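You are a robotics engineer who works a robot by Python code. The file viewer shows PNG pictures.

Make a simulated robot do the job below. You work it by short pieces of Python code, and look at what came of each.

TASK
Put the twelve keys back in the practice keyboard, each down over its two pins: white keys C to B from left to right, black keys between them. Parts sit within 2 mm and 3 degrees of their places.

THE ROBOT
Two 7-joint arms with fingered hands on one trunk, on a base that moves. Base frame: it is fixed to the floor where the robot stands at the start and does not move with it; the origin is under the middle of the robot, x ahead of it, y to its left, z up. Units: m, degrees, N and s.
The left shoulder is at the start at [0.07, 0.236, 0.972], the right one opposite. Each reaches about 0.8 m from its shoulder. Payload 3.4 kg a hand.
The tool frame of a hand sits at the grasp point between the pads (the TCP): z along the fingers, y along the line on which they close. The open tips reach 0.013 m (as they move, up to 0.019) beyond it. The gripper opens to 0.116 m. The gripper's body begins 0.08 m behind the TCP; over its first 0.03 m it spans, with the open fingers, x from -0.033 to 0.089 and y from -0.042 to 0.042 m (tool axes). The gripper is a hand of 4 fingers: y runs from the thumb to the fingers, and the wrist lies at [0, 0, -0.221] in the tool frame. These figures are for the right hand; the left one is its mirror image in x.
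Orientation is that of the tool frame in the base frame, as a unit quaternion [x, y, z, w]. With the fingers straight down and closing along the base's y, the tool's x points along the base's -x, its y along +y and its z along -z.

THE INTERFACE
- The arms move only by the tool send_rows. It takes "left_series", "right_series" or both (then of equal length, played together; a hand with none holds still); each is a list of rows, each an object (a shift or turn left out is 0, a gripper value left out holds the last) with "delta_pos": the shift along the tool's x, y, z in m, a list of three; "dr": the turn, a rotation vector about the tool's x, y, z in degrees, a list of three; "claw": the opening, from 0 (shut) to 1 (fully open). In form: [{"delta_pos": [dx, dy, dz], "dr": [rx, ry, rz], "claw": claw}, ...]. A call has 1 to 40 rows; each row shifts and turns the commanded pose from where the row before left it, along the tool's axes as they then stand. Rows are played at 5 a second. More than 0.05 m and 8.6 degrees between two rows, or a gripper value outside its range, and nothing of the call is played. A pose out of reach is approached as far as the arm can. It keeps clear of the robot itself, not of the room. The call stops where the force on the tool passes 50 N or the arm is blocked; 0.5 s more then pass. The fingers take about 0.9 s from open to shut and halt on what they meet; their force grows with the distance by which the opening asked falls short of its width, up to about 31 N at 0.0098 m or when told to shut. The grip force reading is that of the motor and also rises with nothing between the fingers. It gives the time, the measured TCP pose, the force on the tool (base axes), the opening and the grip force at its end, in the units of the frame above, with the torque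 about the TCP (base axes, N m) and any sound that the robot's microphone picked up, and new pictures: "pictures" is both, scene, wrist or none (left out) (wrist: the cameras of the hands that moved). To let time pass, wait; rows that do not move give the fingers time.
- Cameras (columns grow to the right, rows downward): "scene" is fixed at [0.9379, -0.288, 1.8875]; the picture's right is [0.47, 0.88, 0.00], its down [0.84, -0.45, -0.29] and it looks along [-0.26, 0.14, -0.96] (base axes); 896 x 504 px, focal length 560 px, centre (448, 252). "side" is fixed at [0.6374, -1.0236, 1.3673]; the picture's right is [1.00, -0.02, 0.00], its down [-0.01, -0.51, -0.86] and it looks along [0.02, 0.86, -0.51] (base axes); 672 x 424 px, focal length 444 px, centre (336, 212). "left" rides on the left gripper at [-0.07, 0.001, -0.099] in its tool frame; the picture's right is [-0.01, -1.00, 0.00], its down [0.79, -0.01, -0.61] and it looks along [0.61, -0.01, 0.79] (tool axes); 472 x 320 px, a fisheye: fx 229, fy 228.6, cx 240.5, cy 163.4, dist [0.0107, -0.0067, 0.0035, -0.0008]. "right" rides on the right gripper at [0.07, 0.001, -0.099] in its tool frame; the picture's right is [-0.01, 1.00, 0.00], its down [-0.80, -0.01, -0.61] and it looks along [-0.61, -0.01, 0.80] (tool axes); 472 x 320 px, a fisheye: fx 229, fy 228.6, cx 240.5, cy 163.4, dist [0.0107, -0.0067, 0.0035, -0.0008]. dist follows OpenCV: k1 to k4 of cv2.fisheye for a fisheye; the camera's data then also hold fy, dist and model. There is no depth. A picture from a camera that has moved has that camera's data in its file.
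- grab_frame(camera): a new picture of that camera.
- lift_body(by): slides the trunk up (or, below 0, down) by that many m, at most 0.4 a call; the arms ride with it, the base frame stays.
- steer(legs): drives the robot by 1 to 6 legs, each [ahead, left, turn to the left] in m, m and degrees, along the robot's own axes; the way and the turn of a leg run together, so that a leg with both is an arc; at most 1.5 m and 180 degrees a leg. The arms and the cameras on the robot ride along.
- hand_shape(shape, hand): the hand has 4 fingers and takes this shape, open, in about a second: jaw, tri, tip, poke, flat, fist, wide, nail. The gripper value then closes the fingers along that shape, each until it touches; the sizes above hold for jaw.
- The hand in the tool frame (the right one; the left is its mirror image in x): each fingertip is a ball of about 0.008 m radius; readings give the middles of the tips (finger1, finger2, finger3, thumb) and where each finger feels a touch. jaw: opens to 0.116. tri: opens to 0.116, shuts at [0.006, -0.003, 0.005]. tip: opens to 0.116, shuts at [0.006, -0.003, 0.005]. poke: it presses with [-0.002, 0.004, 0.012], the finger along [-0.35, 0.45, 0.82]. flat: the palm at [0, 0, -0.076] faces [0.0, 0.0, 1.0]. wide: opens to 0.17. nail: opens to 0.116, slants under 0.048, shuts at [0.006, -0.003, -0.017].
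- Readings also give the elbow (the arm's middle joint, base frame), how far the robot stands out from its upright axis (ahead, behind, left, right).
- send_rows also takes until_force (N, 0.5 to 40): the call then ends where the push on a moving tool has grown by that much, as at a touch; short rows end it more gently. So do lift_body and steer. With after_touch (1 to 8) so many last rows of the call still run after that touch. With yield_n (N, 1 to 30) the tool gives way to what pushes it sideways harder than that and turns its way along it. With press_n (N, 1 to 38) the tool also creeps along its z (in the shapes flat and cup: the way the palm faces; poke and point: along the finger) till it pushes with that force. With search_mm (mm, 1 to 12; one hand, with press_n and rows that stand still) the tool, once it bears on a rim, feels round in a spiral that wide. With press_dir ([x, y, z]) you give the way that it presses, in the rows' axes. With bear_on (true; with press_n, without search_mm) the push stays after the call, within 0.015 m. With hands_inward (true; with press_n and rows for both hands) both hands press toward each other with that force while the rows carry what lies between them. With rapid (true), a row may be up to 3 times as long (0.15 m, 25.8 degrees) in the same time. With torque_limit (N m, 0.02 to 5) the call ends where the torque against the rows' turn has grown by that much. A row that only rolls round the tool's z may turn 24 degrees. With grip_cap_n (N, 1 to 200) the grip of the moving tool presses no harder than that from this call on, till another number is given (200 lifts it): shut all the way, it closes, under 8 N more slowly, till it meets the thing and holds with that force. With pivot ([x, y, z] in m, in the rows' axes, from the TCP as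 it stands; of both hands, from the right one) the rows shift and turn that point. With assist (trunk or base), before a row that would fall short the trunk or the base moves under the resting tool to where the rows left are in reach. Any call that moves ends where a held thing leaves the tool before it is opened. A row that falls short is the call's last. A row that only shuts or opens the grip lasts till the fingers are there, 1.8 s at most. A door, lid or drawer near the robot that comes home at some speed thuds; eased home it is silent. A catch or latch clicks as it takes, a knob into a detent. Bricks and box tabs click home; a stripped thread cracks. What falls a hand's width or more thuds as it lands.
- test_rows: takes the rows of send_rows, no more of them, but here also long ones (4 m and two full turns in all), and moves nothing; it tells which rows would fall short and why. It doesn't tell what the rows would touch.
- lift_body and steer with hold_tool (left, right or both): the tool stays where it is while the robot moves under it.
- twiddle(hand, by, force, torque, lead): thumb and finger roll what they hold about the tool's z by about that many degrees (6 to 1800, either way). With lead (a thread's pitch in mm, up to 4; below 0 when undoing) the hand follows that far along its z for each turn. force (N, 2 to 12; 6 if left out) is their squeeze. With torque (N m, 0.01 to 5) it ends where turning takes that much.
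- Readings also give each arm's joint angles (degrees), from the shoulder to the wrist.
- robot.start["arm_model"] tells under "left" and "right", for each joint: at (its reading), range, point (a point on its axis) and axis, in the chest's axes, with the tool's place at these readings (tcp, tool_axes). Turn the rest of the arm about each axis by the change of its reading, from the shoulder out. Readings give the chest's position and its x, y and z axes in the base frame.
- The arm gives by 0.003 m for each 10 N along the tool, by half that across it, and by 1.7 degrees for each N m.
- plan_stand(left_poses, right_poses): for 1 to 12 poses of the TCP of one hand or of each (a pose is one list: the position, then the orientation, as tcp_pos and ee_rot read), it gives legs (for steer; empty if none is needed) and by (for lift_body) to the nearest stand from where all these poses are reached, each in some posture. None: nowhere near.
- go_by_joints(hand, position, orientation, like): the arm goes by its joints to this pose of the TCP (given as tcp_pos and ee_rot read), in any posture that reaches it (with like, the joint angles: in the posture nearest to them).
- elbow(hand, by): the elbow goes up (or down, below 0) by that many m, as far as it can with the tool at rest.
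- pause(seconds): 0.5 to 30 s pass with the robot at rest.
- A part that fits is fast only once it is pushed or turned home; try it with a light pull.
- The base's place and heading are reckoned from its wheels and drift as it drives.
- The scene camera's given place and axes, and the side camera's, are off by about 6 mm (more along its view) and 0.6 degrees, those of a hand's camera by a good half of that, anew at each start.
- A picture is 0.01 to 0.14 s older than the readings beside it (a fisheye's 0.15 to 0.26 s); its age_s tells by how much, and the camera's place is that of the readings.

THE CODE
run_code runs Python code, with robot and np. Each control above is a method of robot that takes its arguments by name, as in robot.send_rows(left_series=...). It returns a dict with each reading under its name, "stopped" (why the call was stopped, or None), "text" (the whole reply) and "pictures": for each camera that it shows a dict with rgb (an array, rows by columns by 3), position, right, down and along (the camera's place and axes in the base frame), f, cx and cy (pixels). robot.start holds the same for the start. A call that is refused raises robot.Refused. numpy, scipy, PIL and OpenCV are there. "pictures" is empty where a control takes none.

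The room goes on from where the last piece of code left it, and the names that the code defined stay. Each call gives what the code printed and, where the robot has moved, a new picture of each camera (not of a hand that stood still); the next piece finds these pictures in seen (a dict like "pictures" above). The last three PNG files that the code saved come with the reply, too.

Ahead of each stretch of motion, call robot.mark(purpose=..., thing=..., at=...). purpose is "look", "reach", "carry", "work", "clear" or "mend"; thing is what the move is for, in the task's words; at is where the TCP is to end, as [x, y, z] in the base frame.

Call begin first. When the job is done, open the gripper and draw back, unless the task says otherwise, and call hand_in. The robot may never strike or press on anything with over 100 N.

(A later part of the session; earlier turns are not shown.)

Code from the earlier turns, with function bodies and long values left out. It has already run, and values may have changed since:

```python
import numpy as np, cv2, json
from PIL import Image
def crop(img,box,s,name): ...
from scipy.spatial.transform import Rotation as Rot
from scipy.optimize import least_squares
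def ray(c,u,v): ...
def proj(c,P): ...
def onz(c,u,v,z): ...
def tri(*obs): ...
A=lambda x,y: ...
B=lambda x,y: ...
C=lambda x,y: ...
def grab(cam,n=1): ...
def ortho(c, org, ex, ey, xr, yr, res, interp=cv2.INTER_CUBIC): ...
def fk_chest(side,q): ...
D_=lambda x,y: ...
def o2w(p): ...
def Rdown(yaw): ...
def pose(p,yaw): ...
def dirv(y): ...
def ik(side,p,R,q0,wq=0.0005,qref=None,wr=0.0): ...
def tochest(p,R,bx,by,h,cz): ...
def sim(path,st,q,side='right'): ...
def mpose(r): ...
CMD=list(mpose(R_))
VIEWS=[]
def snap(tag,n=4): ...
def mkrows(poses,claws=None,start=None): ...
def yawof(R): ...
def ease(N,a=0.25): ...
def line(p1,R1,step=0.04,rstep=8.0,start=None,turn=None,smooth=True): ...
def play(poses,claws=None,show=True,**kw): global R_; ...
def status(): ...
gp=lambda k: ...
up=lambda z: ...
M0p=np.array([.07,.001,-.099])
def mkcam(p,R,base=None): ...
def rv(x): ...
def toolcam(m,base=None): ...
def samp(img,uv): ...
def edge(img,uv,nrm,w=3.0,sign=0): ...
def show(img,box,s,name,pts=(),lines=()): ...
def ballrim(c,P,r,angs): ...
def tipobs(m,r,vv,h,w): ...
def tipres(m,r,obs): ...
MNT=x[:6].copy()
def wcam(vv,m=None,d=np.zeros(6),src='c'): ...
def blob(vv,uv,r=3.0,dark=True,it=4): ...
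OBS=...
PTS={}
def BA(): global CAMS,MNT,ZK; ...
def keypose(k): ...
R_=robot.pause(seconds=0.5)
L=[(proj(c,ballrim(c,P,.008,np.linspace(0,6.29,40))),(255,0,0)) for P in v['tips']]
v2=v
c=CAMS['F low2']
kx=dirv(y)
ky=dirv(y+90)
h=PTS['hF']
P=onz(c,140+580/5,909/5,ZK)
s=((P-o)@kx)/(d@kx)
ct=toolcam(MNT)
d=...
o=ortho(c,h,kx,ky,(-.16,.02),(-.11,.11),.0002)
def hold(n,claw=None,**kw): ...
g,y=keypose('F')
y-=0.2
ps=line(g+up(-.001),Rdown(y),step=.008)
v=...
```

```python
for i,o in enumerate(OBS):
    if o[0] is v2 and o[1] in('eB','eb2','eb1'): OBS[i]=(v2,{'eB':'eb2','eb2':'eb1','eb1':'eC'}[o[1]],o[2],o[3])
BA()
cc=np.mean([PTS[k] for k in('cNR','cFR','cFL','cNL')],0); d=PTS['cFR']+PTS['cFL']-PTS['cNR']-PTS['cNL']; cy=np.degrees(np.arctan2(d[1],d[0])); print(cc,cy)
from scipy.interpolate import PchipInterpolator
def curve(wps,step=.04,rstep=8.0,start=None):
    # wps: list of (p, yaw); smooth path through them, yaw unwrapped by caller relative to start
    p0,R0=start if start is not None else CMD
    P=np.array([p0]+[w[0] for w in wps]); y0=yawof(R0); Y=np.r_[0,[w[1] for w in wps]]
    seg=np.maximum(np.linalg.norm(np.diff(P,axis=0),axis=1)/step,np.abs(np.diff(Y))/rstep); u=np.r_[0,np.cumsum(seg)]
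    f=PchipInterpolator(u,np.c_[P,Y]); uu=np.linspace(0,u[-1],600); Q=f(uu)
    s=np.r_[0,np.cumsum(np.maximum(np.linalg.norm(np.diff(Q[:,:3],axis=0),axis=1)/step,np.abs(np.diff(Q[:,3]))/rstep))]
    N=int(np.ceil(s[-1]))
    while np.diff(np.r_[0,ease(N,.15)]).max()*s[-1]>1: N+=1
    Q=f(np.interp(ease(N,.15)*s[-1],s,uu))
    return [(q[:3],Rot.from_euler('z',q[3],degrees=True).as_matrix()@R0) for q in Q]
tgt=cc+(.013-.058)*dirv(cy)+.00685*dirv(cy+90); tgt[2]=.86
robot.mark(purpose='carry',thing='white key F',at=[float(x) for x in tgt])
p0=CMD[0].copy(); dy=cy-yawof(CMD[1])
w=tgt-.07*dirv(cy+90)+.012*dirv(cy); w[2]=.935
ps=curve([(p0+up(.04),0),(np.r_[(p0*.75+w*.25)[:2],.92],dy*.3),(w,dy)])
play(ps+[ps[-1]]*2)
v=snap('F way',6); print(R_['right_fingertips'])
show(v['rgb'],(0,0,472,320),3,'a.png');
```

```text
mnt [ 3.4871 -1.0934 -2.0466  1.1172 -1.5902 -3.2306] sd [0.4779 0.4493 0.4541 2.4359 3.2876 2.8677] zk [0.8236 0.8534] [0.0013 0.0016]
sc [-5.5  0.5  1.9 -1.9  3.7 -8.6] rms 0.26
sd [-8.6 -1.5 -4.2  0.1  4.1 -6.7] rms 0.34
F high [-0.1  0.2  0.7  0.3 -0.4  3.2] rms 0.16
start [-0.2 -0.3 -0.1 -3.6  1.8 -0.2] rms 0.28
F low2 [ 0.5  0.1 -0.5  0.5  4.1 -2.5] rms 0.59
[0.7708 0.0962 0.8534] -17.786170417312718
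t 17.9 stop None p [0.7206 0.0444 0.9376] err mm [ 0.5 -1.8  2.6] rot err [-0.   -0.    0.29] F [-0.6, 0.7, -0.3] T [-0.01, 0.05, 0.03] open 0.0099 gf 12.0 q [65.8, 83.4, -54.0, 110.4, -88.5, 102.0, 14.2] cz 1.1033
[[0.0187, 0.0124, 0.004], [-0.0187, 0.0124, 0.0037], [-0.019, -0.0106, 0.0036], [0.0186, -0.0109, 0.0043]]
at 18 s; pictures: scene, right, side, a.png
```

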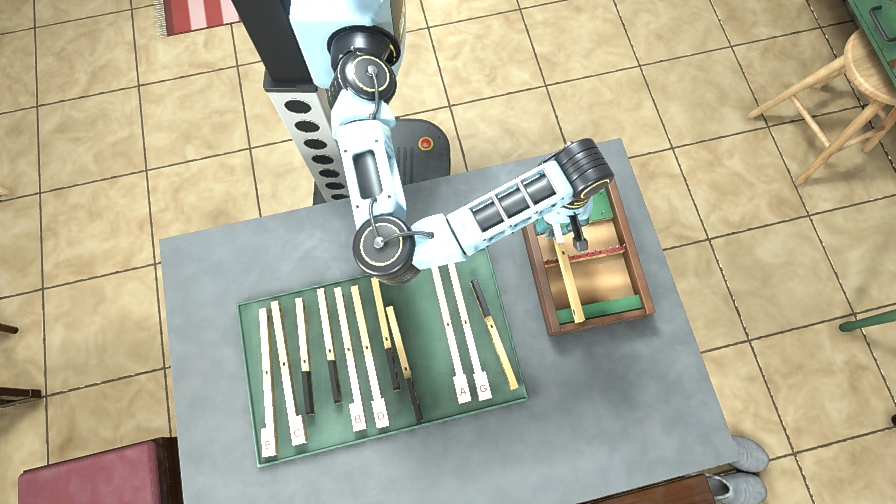

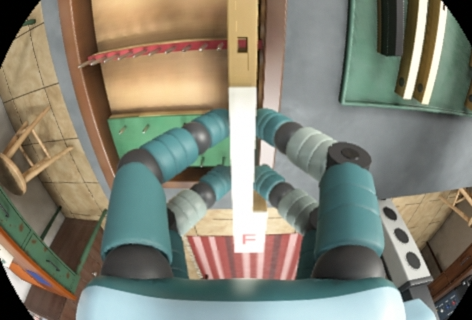

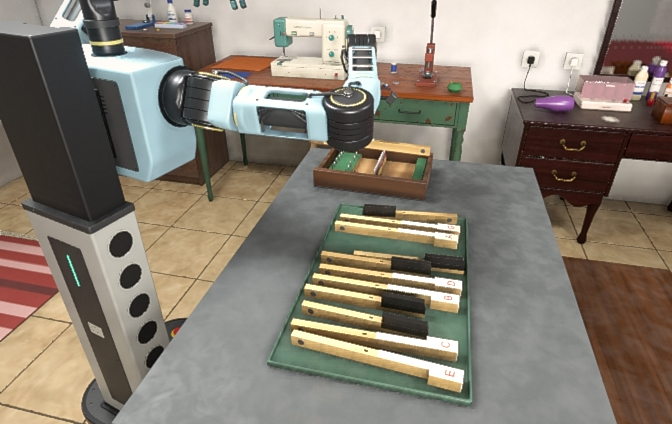

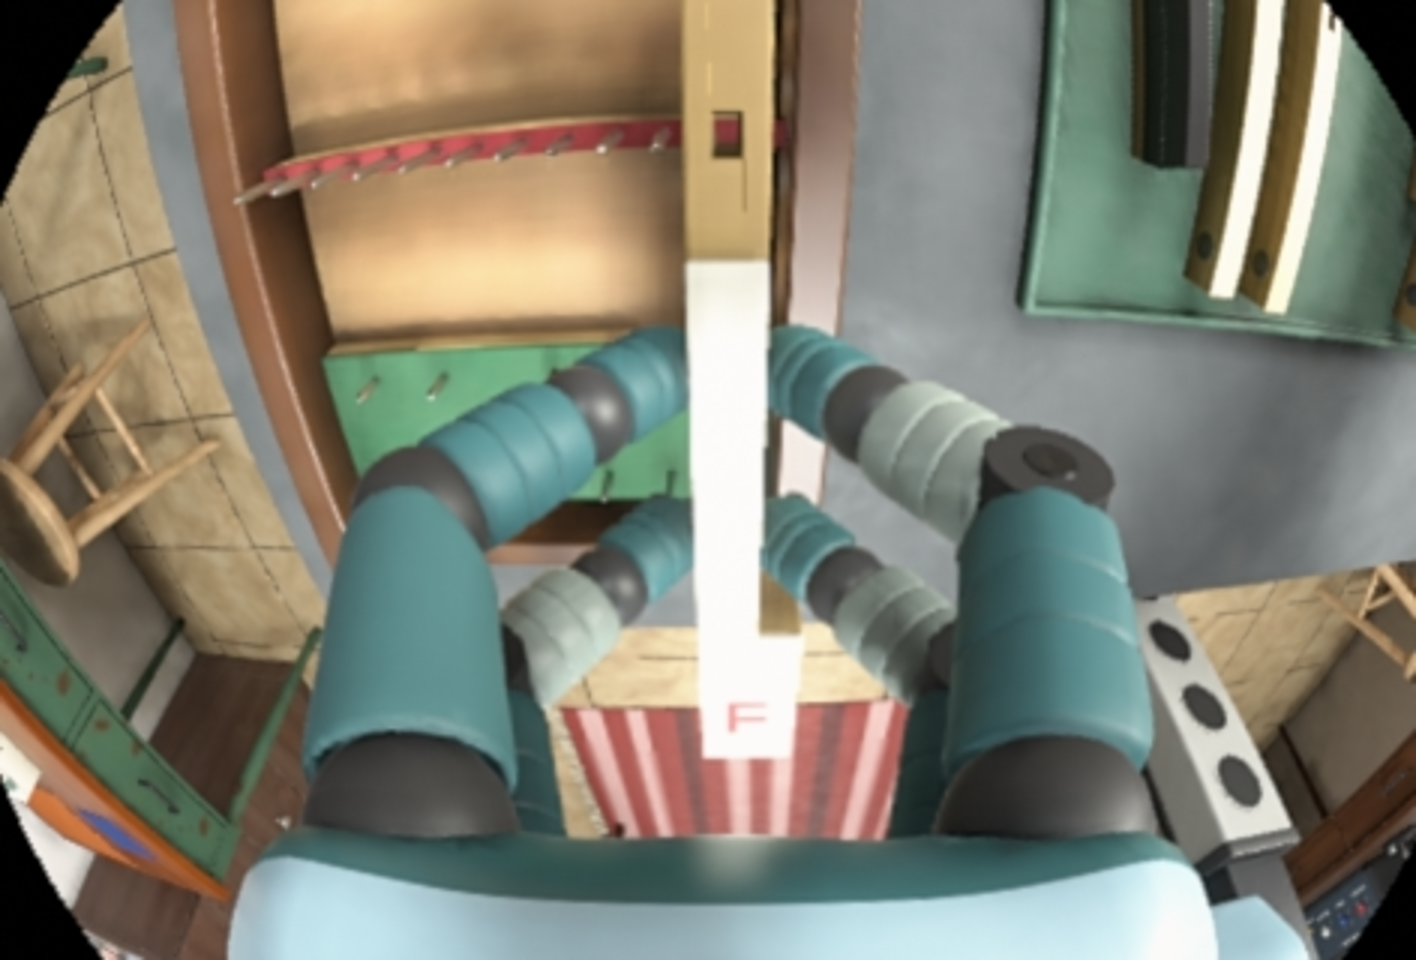

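```python
w=tgt.copy(); w[2]=.897
ps=line(w,CMD[1],step=.02)
play(ps+[ps[-1]]*2)
v=snap('F hover',8)
show(v['rgb'],(0,0,472,320),3,'a.png'); show(v['rgb'],(70,15,420,95),4,'b.png'); show(VIEWS[-2]['rgb'],(70,15,280,175),7,'c.png');
```

```text
t 19.5 stop None p [0.7294 0.1157 0.899 ] err mm [-0.6 -0.8  2. ] rot err [-0.11  0.02 -0.16] F [0.1, -0.7, -0.3] T [0.03, 0.07, 0.03] open 0.0099 gf 12.3 q [68.4, 68.1, -60.2, 97.4, -96.9, 100.6, 14.9] cz 1.1031
at 20 s; pictures: scene, right, side, a.png, b.png, c.png
```

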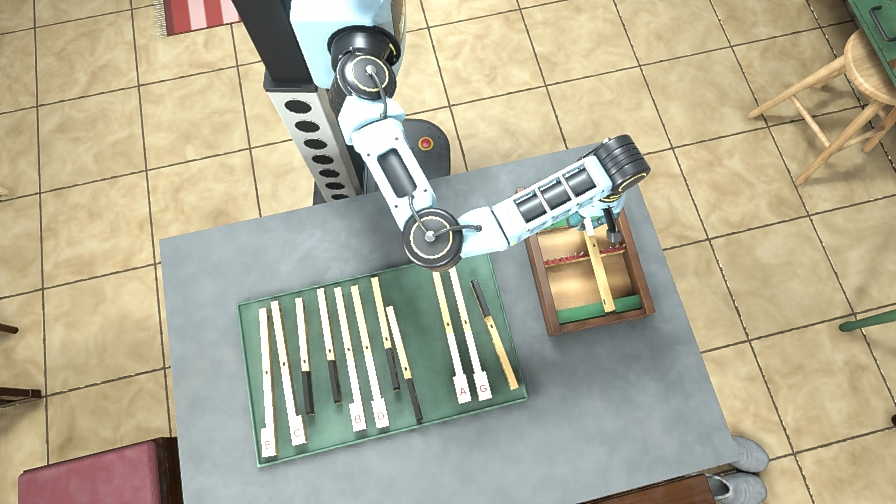

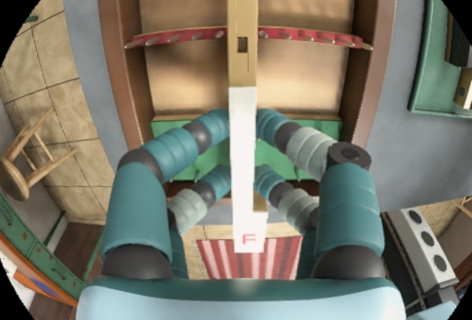

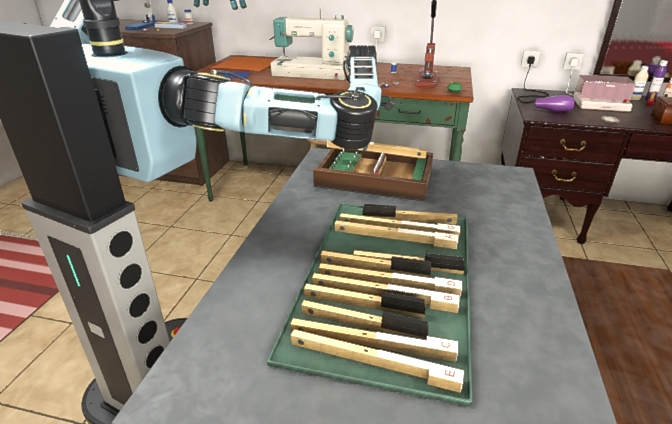

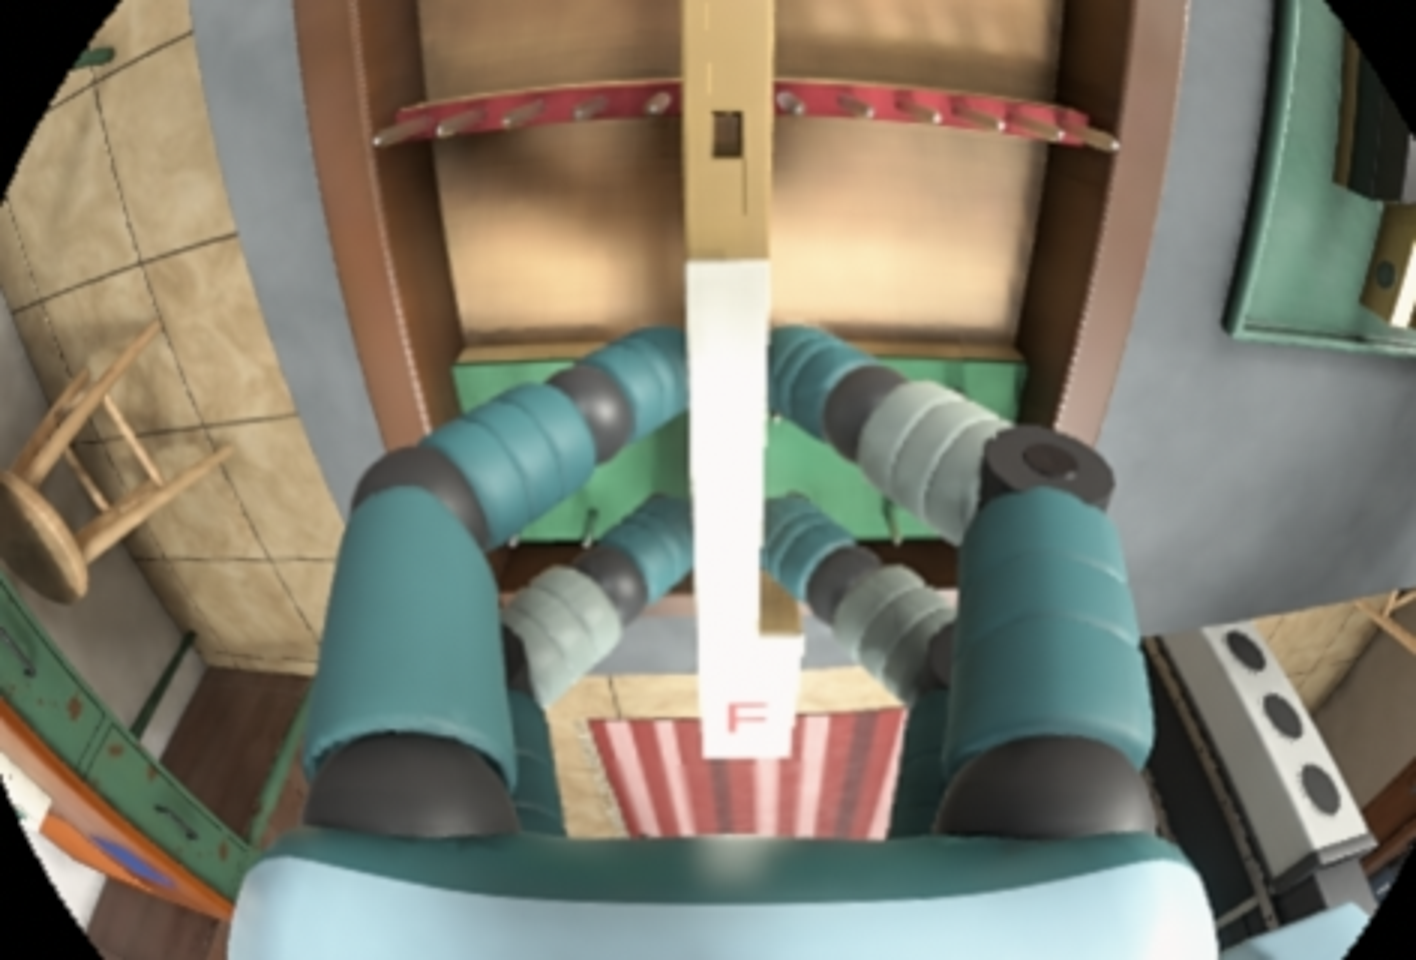

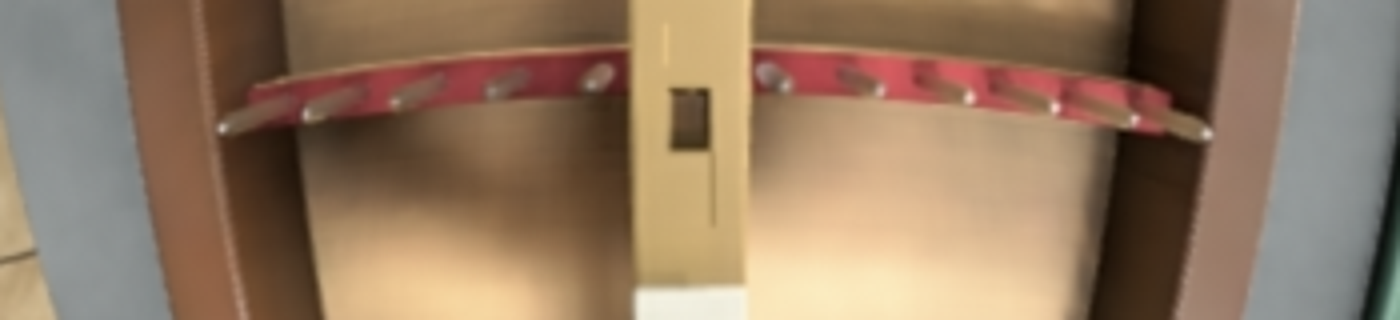

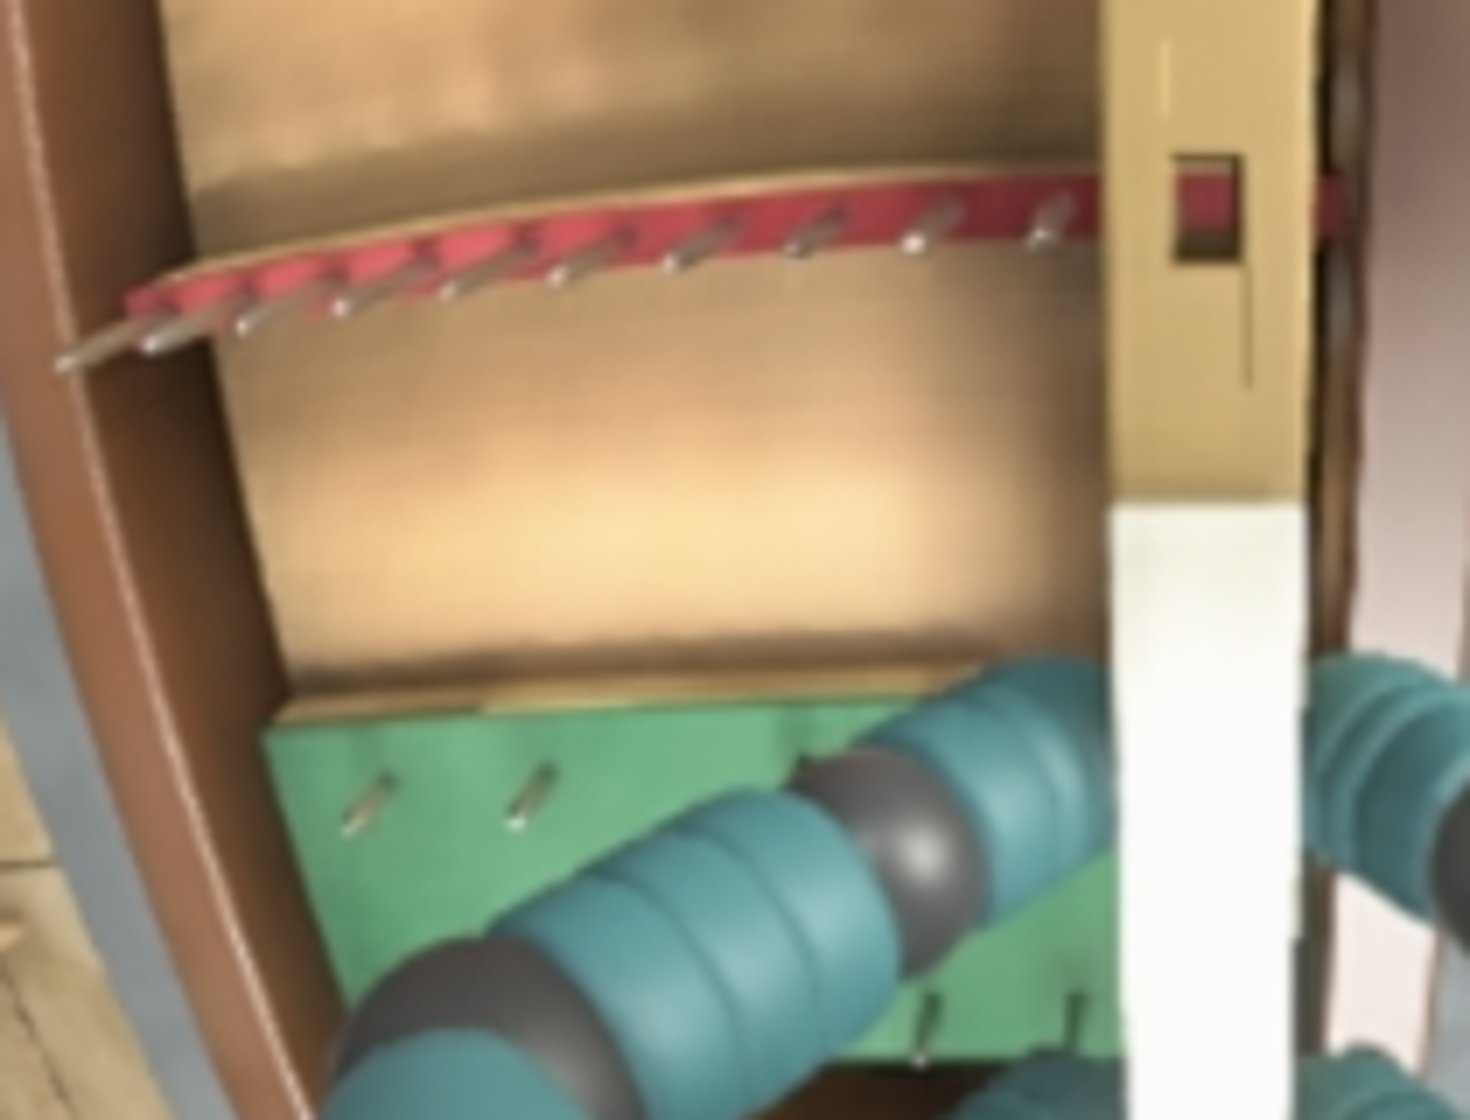

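```python
VW={w['tag']:w for w in VIEWS}
CP=dict(pitch=.0137,ztop=.865,wi=.0835,wo=.0995,zw=.8534,zfl=.82,ra=.004,zr=.84,xfb=-.066,xff=-.132,zf=.835,xw=-.122,xb=-.078,zft=.85,xF=-.162,xB=.135)
CK=list(CP)
CASE=np.r_[(cc+.013*dirv(cy))[:2],np.radians(cy)]
def c2w(P,cs=None):
    cs=CASE if cs is None else cs; return np.asarray(P)@rv([0,0,cs[2]]).T+[cs[0],cs[1],0]
def cpt(nm,q):
    k,i=nm
    if k=='bal': return [0,(5.5-i)*q['pitch'],q['ztop']]
    if k=='balb': return [0,(5.5-i)*q['pitch'],q['zr']]
    if k[0]=='w': return [q['xw'],(3-i)*q['pitch']*12/7,q['zft'] if k=='wt' else q['zf']]
    if k[0]=='k': return [q['xb'],(5.5-i)*q['pitch'],q['zft'] if k=='kt' else q['zf']]
    if k=='cor': return [q['xF'] if i[0]=='N' else q['xB'],q['wo']*(1 if i[1]=='L' else -1),q['zw']]
def clines(q):
    L={}
    for s,nm in((1,'L'),(-1,'R')):
        L['wo'+nm]=([q['xF'],s*q['wo'],q['zw']],[q['xB'],s*q['wo'],q['zw']])
        L['wi'+nm]=([-.145,s*q['wi'],q['zw']],[.12,s*q['wi'],q['zw']])
        L['fl'+nm]=([-.06,s*q['wi'],q['zfl']],[.09,s*q['wi'],q['zfl']])
        L['gs'+nm]=([q['xff'],s*q['wi'],q['zf']],[q['xfb'],s*q['wi'],q['zf']])
    L['redB']=([q['ra'],-.08,q['zr']],[q['ra'],.08,q['zr']]); L['redF']=([-q['ra'],-.08,q['zr']],[-q['ra'],.08,q['zr']])
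    L['gB']=([q['xfb'],-.08,q['zf']],[q['xfb'],.08,q['zf']]); L['gF']=([q['xff'],-.08,q['zf']],[q['xff'],.08,q['zf']])
    return {k:np.array(x,float) for k,x in L.items()}
CO=[]
def addo(tag,org,s,d,sg=.5):
    for k,q in d.items(): CO.append((tag,k,np.array(org)+np.array(q)/s,sg))
addo('F hover',(70,15),4,{('bal',i):q for i,q in {0:(226,127),1:(311,114),2:(399,101),3:(494,91),4:(592,82),6:(781,83),7:(875,88),8:(966,96),9:(1051,106),10:(1130,119),11:(1205,133)}.items()})
addo('F way',(70,15),7,{('bal',i):q for i,q in enumerate([(66,364),(153,345),(246,325),(343,306),(450,290),(560,274),(676,262),(797,250),(915,241),(1042,236)])})
addo('F way',(70,15),7,{('kt',1):(352,824),('kb',1):(385,783),('kt',3):(517,820),('kb',3):(546,775),('wt',4):(920,1058),('wb',4):(932,1003),('wb',5):(1078,1000),('balb',9):(1060,207),('balb',8):(950,212),('balb',7):(838,218),('balb',6):(728,228),('balb',5):(622,240),('balb',0):(168,310)},.7)
addo('F hover',(0,0),3,{('wt',1):(587,542),('wb',1):(592,514),('wt',5):(897,539),('wb',5):(891,508),('wt',0):(514,542),('kt',6):(777,417)},.7)
addo('start',(50,0),6,{('cor','NR'):(1113,205),('cor','FR'):(392,432),('cor','FL'):(570,838),('cor','NL'):(1215,697),('wb',0):(1110,637),('wb',1):(1098,585),('wb',2):(1085,531),('wb',3):(1071,475),('wb',4):(1057,417),('wb',5):(1042,361),('kb',1):(1003,638),('kb',6):(960,481),('kb',8):(941,415),('bal',0):(817,741),('bal',11):(692,388)},.6)
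addo('F high',(0,0),3,{('cor','FR'):(138,152),('bal',0):(53,495),('cor','NL'):(170,668)},1.)
addo('sc',(500,160),6,{('cor','NR'):(100,166),('cor','FR'):(312,1036),('cor','FL'):(932,908),('cor','NL'):(672,66),('bal',0):(746,508),('bal',11):(290,597),('bal',9):(371,580),('bal',5):(535,549),('bal',2):(662,525),('wt',0):(615,184),('kt',1):(620,310),('kt',6):(417,346),('wt',3):(410,225)},.5)
addo('sd',(305,138),9,{('bal',0):(724,82),('bal',11):(625,285),('wt',0):(347,95),('kt',1):(464,122),('cor','NR'):(80,283),('cor','FR'):(1092,405),('cor','FL'):(1152,135),('cor','NL'):(268,42)},.7)
FIX={'sc':CAMS['sc'],'sd':CAMS['sd']}
MASK=np.ones((320,472),np.uint8)
for poly in [[(222,0),(264,0),(264,320),(222,320)],[(230,104),(205,106),(175,120),(135,143),(115,155),(96,250),(70,290),(70,320),(230,320)],[(255,104),(280,106),(320,124),(360,140),(376,155),(388,250),(410,290),(410,320),(255,320)]]: cv2.fillPoly(MASK,[np.array(poly)],0)
for poly in [[(226,143),(204,154),(168,180),(170,184),(196,182),(210,164),(226,160)],[(260,144),(276,148),(316,178),(312,182),(288,180),(272,161),(260,161)]]: cv2.fillPoly(MASK,[np.array(poly)],1)
yy,xx=np.mgrid[:320,:472]; MASK[(np.hypot(xx-240,yy-163)>245)|(yy<3)]=0
def edgeobs(vv,c,Lw,names,w,mask=MASK,N=40,gmin=14):
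    out=[]
    for k in names:
        a,b=Lw[k]; s=np.linspace(0.02,.98,N)[:,None]; P=a+(b-a)*s
        uv=proj(c,P); tn=proj(c,P+(b-a)*1e-3)-uv; nr=np.c_[-tn[:,1],tn[:,0]]; nr/=np.linalg.norm(nr,axis=1)[:,None]
        ok=(uv[:,0]>2)&(uv[:,0]<469)&(uv[:,1]>2)&(uv[:,1]<317)
        ok[ok]=mask[uv[ok,1].astype(int),uv[ok,0].astype(int)]>0
        if not ok.any(): continue
        e,g=edge(vv['f32'],uv[ok],nr[ok],w); m=g>gmin
        if m.any(): out.append((k,s[ok][m],e[m],nr[ok][m]))
    return out
def edgeres(c,Lw,eo):
    return np.concatenate([((proj(c,Lw[k][0]+(Lw[k][1]-Lw[k][0])*s)-e)*nr).sum(1) for k,s,e,nr in eo]) if eo else np.zeros(0)
CE={}
def casefit(tags):
    global CASE,CP
    def cams(x):
        o={}
        for i,tg in enumerate(tags):
            d=x[3+len(CK)+6*i:][:6]
            o[tg]=mkcam(FIX[tg]['position']+d[:3],rv(d[3:])@np.c_[FIX[tg]['right'],FIX[tg]['down'],FIX[tg]['along']],FIX[tg]) if tg in FIX else wcam(VW[tg],None,d)
        return o
    def f(x,parts=False):
        q=dict(zip(CK,x[3:])); cm=cams(x); r=[]; Lw={k:c2w(l,x[:3]) for k,l in clines(q).items()}
        for tg in tags:
            ob=[o for o in CO if o[0]==tg]
            if ob: r.append(((proj(cm[tg],c2w([cpt(o[1],q) for o in ob],x[:3]))-[o[2] for o in ob])/np.array([[o[3]] for o in ob])).ravel())
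            if tg in CE: r.append(edgeres(cm[tg],Lw,CE[tg])/1.0)
            if parts: print(tg,[round(float(np.sqrt(np.mean(a**2))),2) for a in r]); r=[]
        for i,tg in enumerate(tags):
            d=x[3+len(CK)+6*i:][:6]; r+=[d[:3]/.002,d[3:]/.002] if tg in FIX else [d[:3]/.0008,d[3:]/.003]
        r.append((x[3:3+len(CK)]-[CP[k] for k in CK])/.02)
        return np.concatenate(r)
    r=least_squares(f,np.r_[CASE,[CP[k] for k in CK],np.zeros(6*len(tags))],loss='soft_l1',x_scale=.001); x=r.x; f(x,True)
    CASE=x[:3].copy(); CP=dict(zip(CK,x[3:])); print(CASE[:2],np.degrees(CASE[2]),{k:round(float(a)*1e3,2) for k,a in CP.items()})
    for i,tg in enumerate(tags): print(tg,(x[3+len(CK)+6*i:][:6]*1e3).round(1))
    return cams(x)
tags=['F hover','F way','start','F high','sc','sd']
cm=casefit(tags)
def drawcase(vv,c,name,box=(60,0,420,200),s=4):
    L=[(proj(c,np.linspace(*c2w(l),30)),(0,255,255)) for l in clines(CP).values()]
    P=c2w([cpt(('bal',i),CP) for i in range(12)]+[cpt(('wt',i),CP) for i in range(7)]+[cpt(('kt',i),CP) for i in (1,3,6,8,10)])
    return show(vv['rgb'],box,s,name,lines=L,pts=[(proj(c,P),(0,0,255))])
drawcase(VW['F hover'],cm['F hover'],'a.png'); drawcase(VW['F way'],cm['F way'],'b.png');
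```

```text
F hover [1.07]
F way [0.89]
start [0.64]
F high [0.91]
sc [0.74]
sd [0.57]
[0.7847 0.0926] -17.917352907583894 {'pitch': 13.75, 'ztop': 862.61, 'wi': 83.5, 'wo': 99.61, 'zw': 851.82, 'zfl': 820.0, 'ra': 4.0, 'zr': 838.82, 'xfb': -66.0, 'xff': -132.0, 'zf': 832.16, 'xw': -122.55, 'xb': -79.47, 'zft': 845.85, 'xF': -160.07, 'xB': 135.7}
F hover [ -0.8   1.2   0.3 -10.3   1.2  -0.4]
F way [ 0.2 -0.2  0.4 -2.   0.8  3.4]
start [-0.  -0.4 -0.5 -5.7  1.3  0.5]
F high [ 0.2 -0.  -0.1 -1.3 -0.9 -0.3]
sc [ 1.1 -0.3  0.2 -0.1 -0.8 -3. ]
sd [ 0.5 -0.4 -0.7 -1.  -0.2 -1. ]
at 20 s; pictures: a.png, b.png
```

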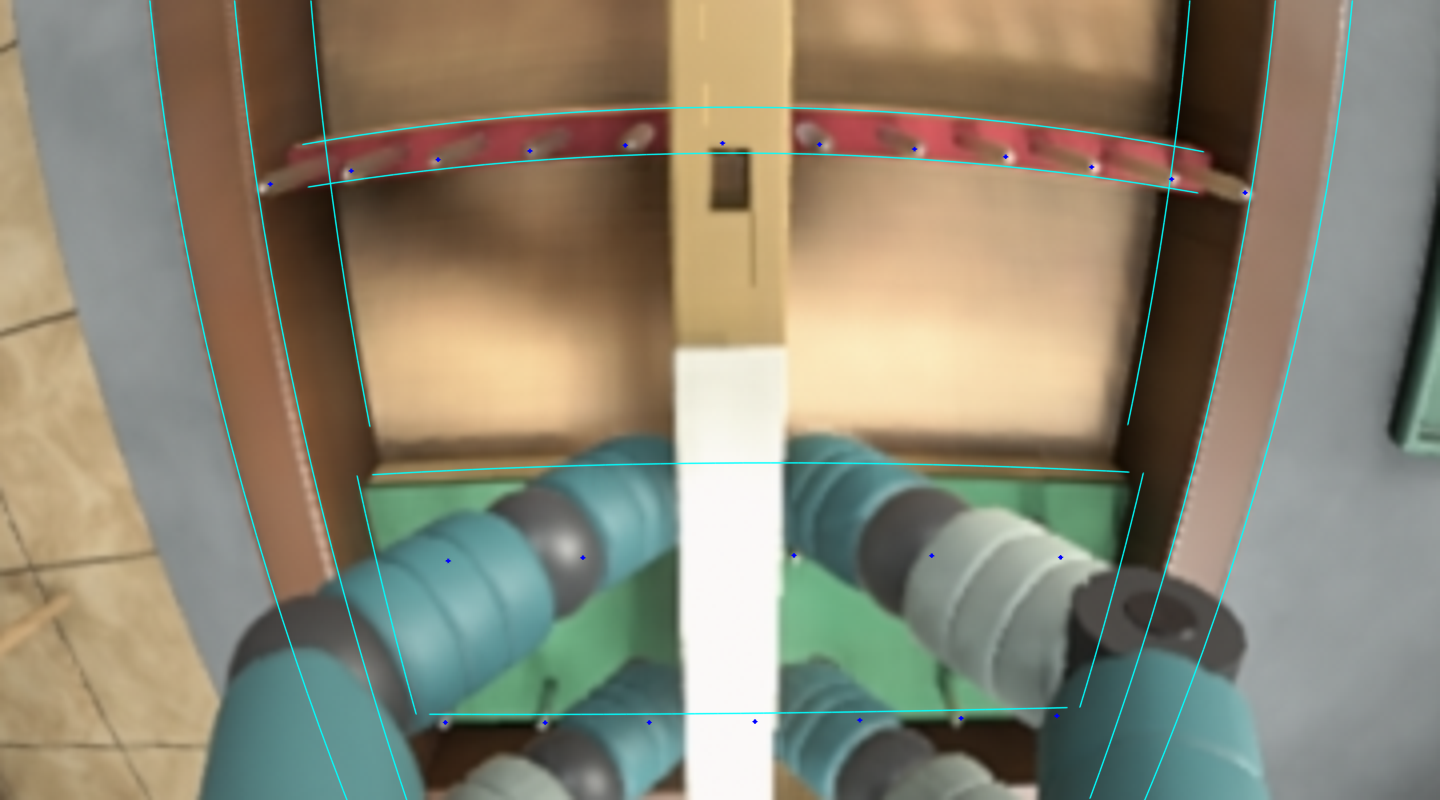

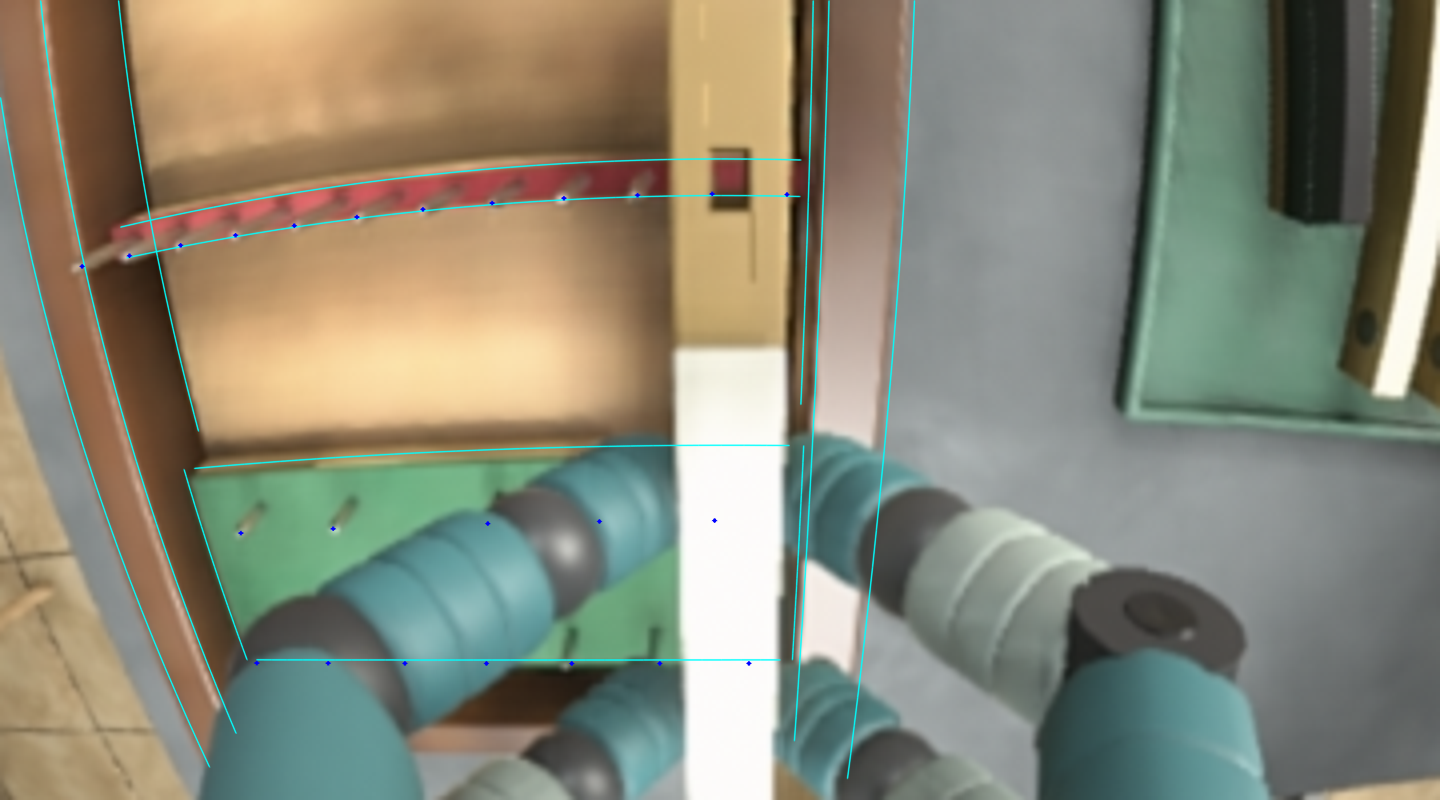

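```python
CP.update(xfb=-.071,xff=-.135,zfl=.814,wg=.081,wi=.083); CK=list(CP)
_cl=clines
def clines(q):
    L=_cl(q)
    for nm,s in(('gsL',1),('gsR',-1)): L[nm][:,1]=s*q['wg']
    return L
ALL=np.ones_like(MASK); ALL[100:]=0
EN=['woL','woR','flL','flR','gsL','gsR','redB','redF','gB','gF']
for w in (2.5,1.5,1.5):
    Lw={k:c2w(l) for k,l in clines(CP).items()}
    CE['F hover']=edgeobs(VW['F hover'],cm['F hover'],Lw,EN,w)
    CE['F way']=edgeobs(VW['F way'],cm['F way'],Lw,[e for e in EN if e not in('flR','gsR')],w)
    CE['start']=edgeobs(VW['start'],cm['start'],Lw,['woL','redB','redF','gB','gF'],min(w,1.5),mask=np.ones_like(MASK))
    cm=casefit(tags)
drawcase(VW['F hover'],cm['F hover'],'a.png'); drawcase(VW['F way'],cm['F way'],'b.png');
ct=toolcam(MNT); vv=VW['F hover']
o=ortho(dict(ct,rgb=vv['rgb']),[0,0,-.001],[1,0,0],[0,-1,0],(-.1,.08),(-.03,.03),.00015); Image.fromarray(o).save('c.png')
```

```text
F hover [1.01, 0.75]
F way [1.02, 0.73]
start [0.72, 0.4]
F high [0.97]
sc [0.75]
sd [0.58]
[0.7848 0.0929] -17.91060930682779 {'pitch': 13.83, 'ztop': 862.01, 'wi': 83.17, 'wo': 99.6, 'zw': 851.26, 'zfl': 816.99, 'ra': 4.48, 'zr': 835.04, 'xfb': -70.48, 'xff': -136.69, 'zf': 829.67, 'xw': -123.8, 'xb': -80.69, 'zft': 843.9, 'xF': -160.6, 'xB': 135.25, 'wg': 83.35}
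F hover [ -0.6   1.9   0.2 -18.1   1.1  -1.1]
F way [ 0.2 -0.4  1.4 -8.7 -0.1  9.5]
start [-0.1 -0.2 -1.4 -6.3  3.6  0.4]
F high [ 0.1  0.  -0.1 -1.4 -0.7 -0.2]
sc [ 1.4 -0.4  0.6 -0.  -0.7 -2.5]
sd [ 0.3 -0.5 -0.8 -1.3 -0.2 -0.8]
F hover [0.99, 0.63]
F way [1.08, 0.63]
start [0.76, 0.42]
F high [1.0]
sc [0.77]
sd [0.59]
[0.7847 0.0931] -17.911302165906434 {'pitch': 13.85, 'ztop': 861.77, 'wi': 83.02, 'wo': 99.45, 'zw': 851.39, 'zfl': 817.4, 'ra': 4.5, 'zr': 834.63, 'xfb': -70.41, 'xff': -137.02, 'zf': 829.42, 'xw': -123.96, 'xb': -80.95, 'zft': 843.5, 'xF': -160.63, 'xB': 135.19, 'wg': 83.46}
F hover [ -0.6   2.2   0.1 -19.9   0.6  -1.4]
F way [ 0.3 -0.6  1.5 -8.   0.4 10.9]
start [-0.2 -0.2 -1.2 -5.9  4.2  0.3]
F high [ 0.1  0.1 -0.1 -1.3 -0.8 -0. ]
sc [ 1.4 -0.4  0.6  0.1 -0.7 -2.3]
sd [ 0.3 -0.4 -0.8 -1.3 -0.1 -0.7]
F hover [1.0, 0.62]
F way [1.09, 0.62]
start [0.77, 0.43]
F high [1.0]
sc [0.77]
sd [0.59]
[0.7848 0.0931] -17.912986734932456 {'pitch': 13.86, 'ztop': 861.73, 'wi': 83.03, 'wo': 99.44, 'zw': 851.41, 'zfl': 817.4, 'ra': 4.52, 'zr': 834.59, 'xfb': -70.45, 'xff': -137.08, 'zf': 829.36, 'xw': -124.01, 'xb': -80.98, 'zft': 843.44, 'xF': -160.65, 'xB': 135.16, 'wg': 83.5}
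F hover [ -0.6   2.2   0.1 -19.7   0.6  -1.4]
F way [ 0.3 -0.6  1.6 -8.1  0.3 10.6]
start [-0.2 -0.2 -1.2 -5.9  4.3  0.3]
F high [ 0.1  0.1 -0.1 -1.3 -0.8 -0. ]
sc [ 1.4 -0.4  0.6  0.1 -0.7 -2.3]
sd [ 0.3 -0.4 -0.8 -1.3 -0.1 -0.7]
at 20 s; pictures: a.png, b.png, c.png
```

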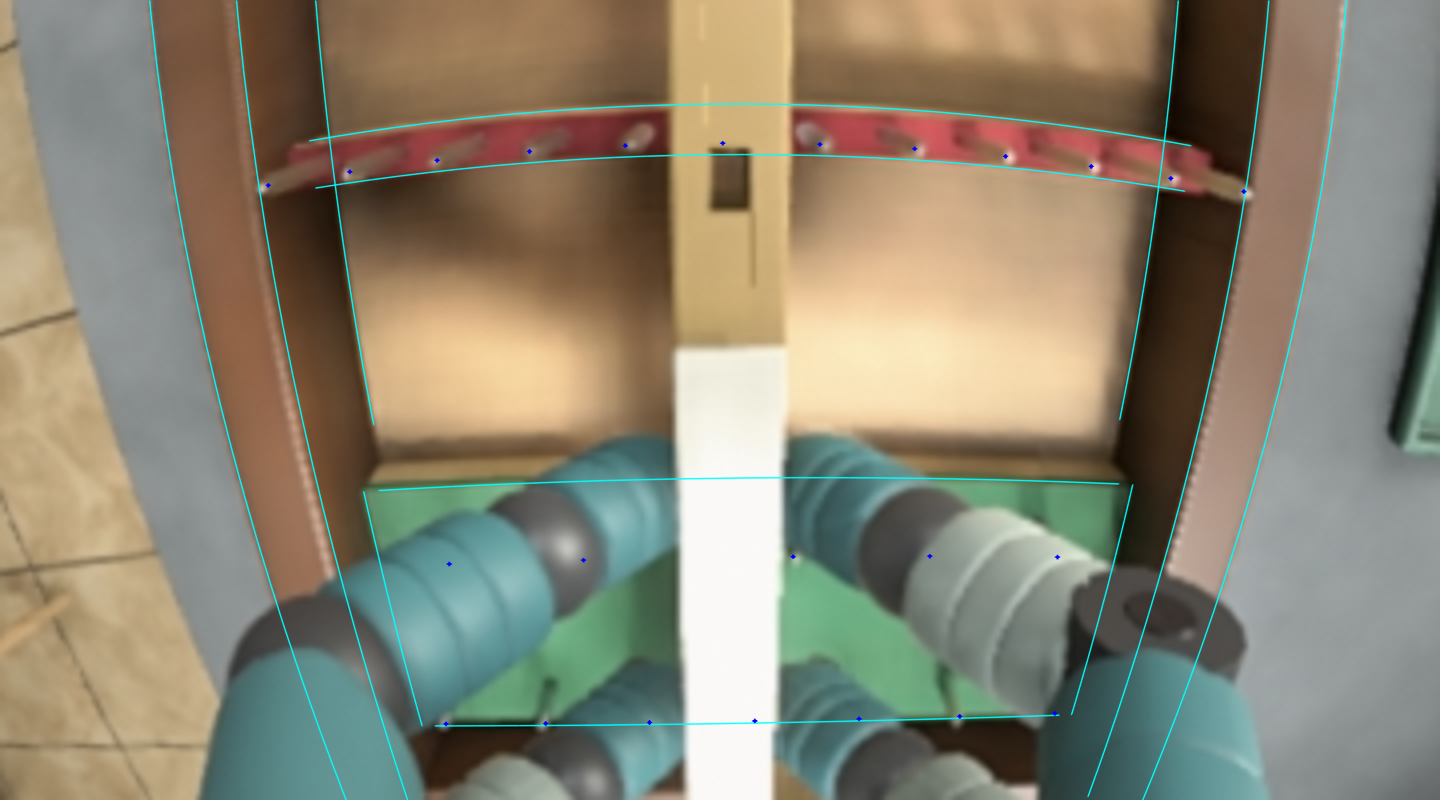

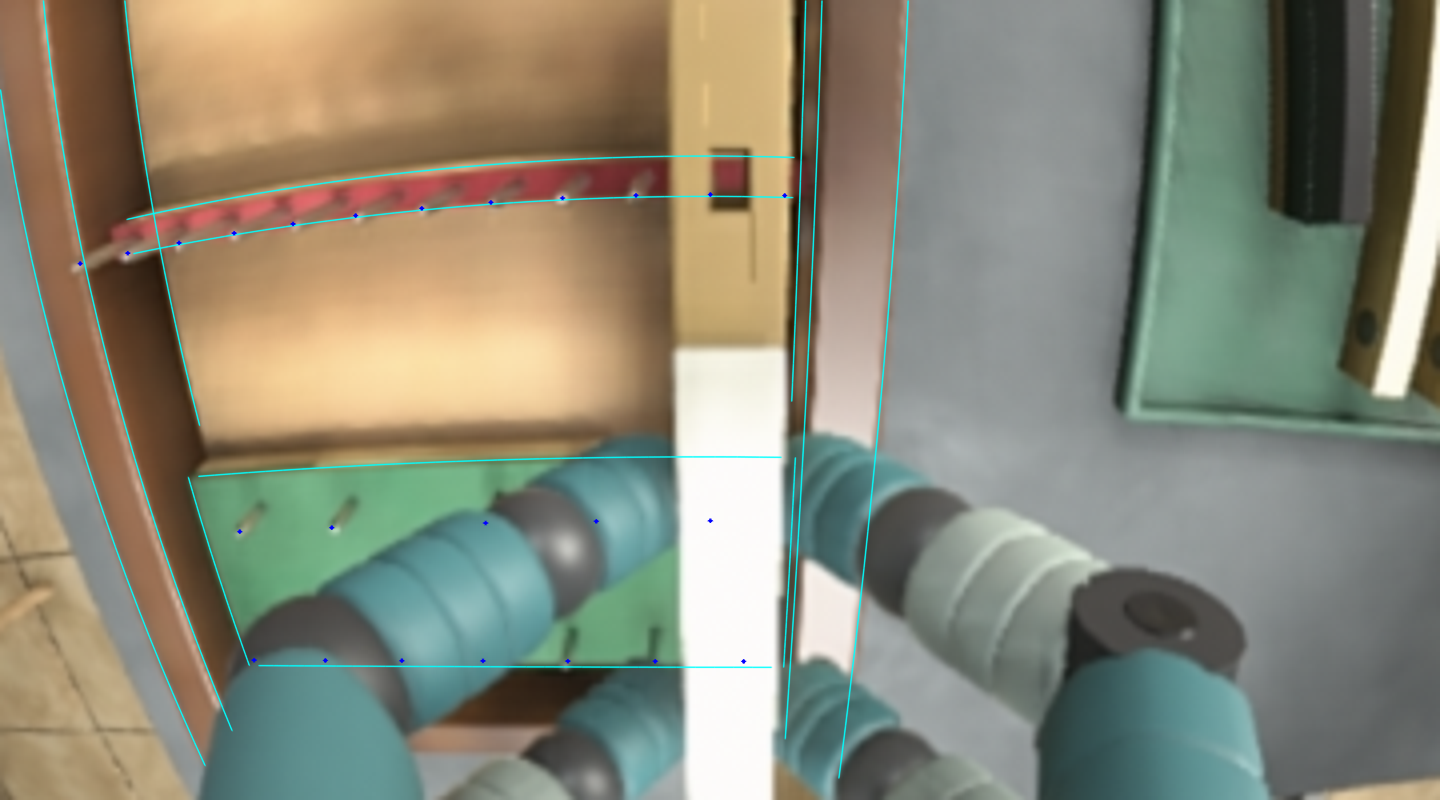

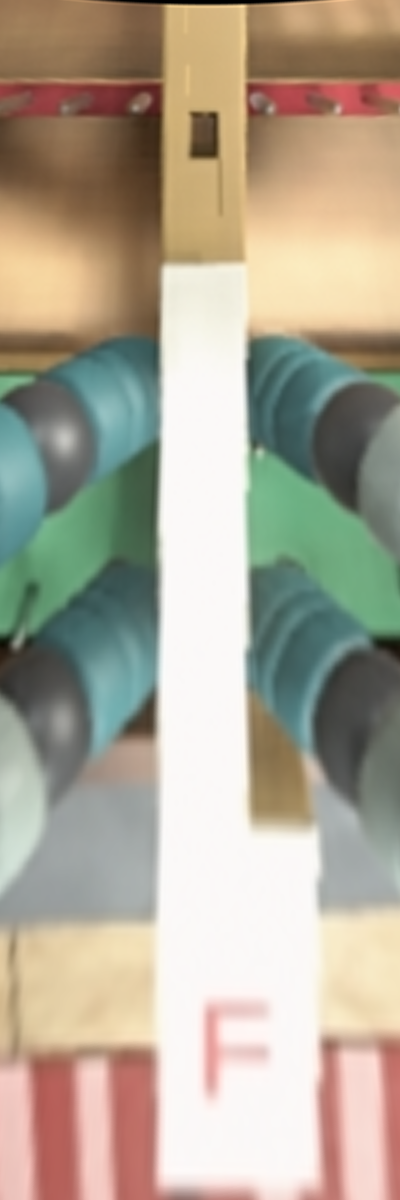

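```python
vv=VW['F hover']
a=show(vv['rgb'],(120,20,240,60),12,None); b=show(vv['rgb'],(255,20,375,60),12,None)
Image.fromarray(np.vstack([a,b])).save('a.png')
show(VW['F grip']['rgb'],(0,0,472,320),3,'b.png')
sdv=grab('side',8); scv=grab('scene',8)
a=show(sdv['rgb'],(300,128,440,200),10,None); Image.fromarray(a).save('c.png')
```

```text
at 20 s; pictures: a.png, b.png, c.png
```

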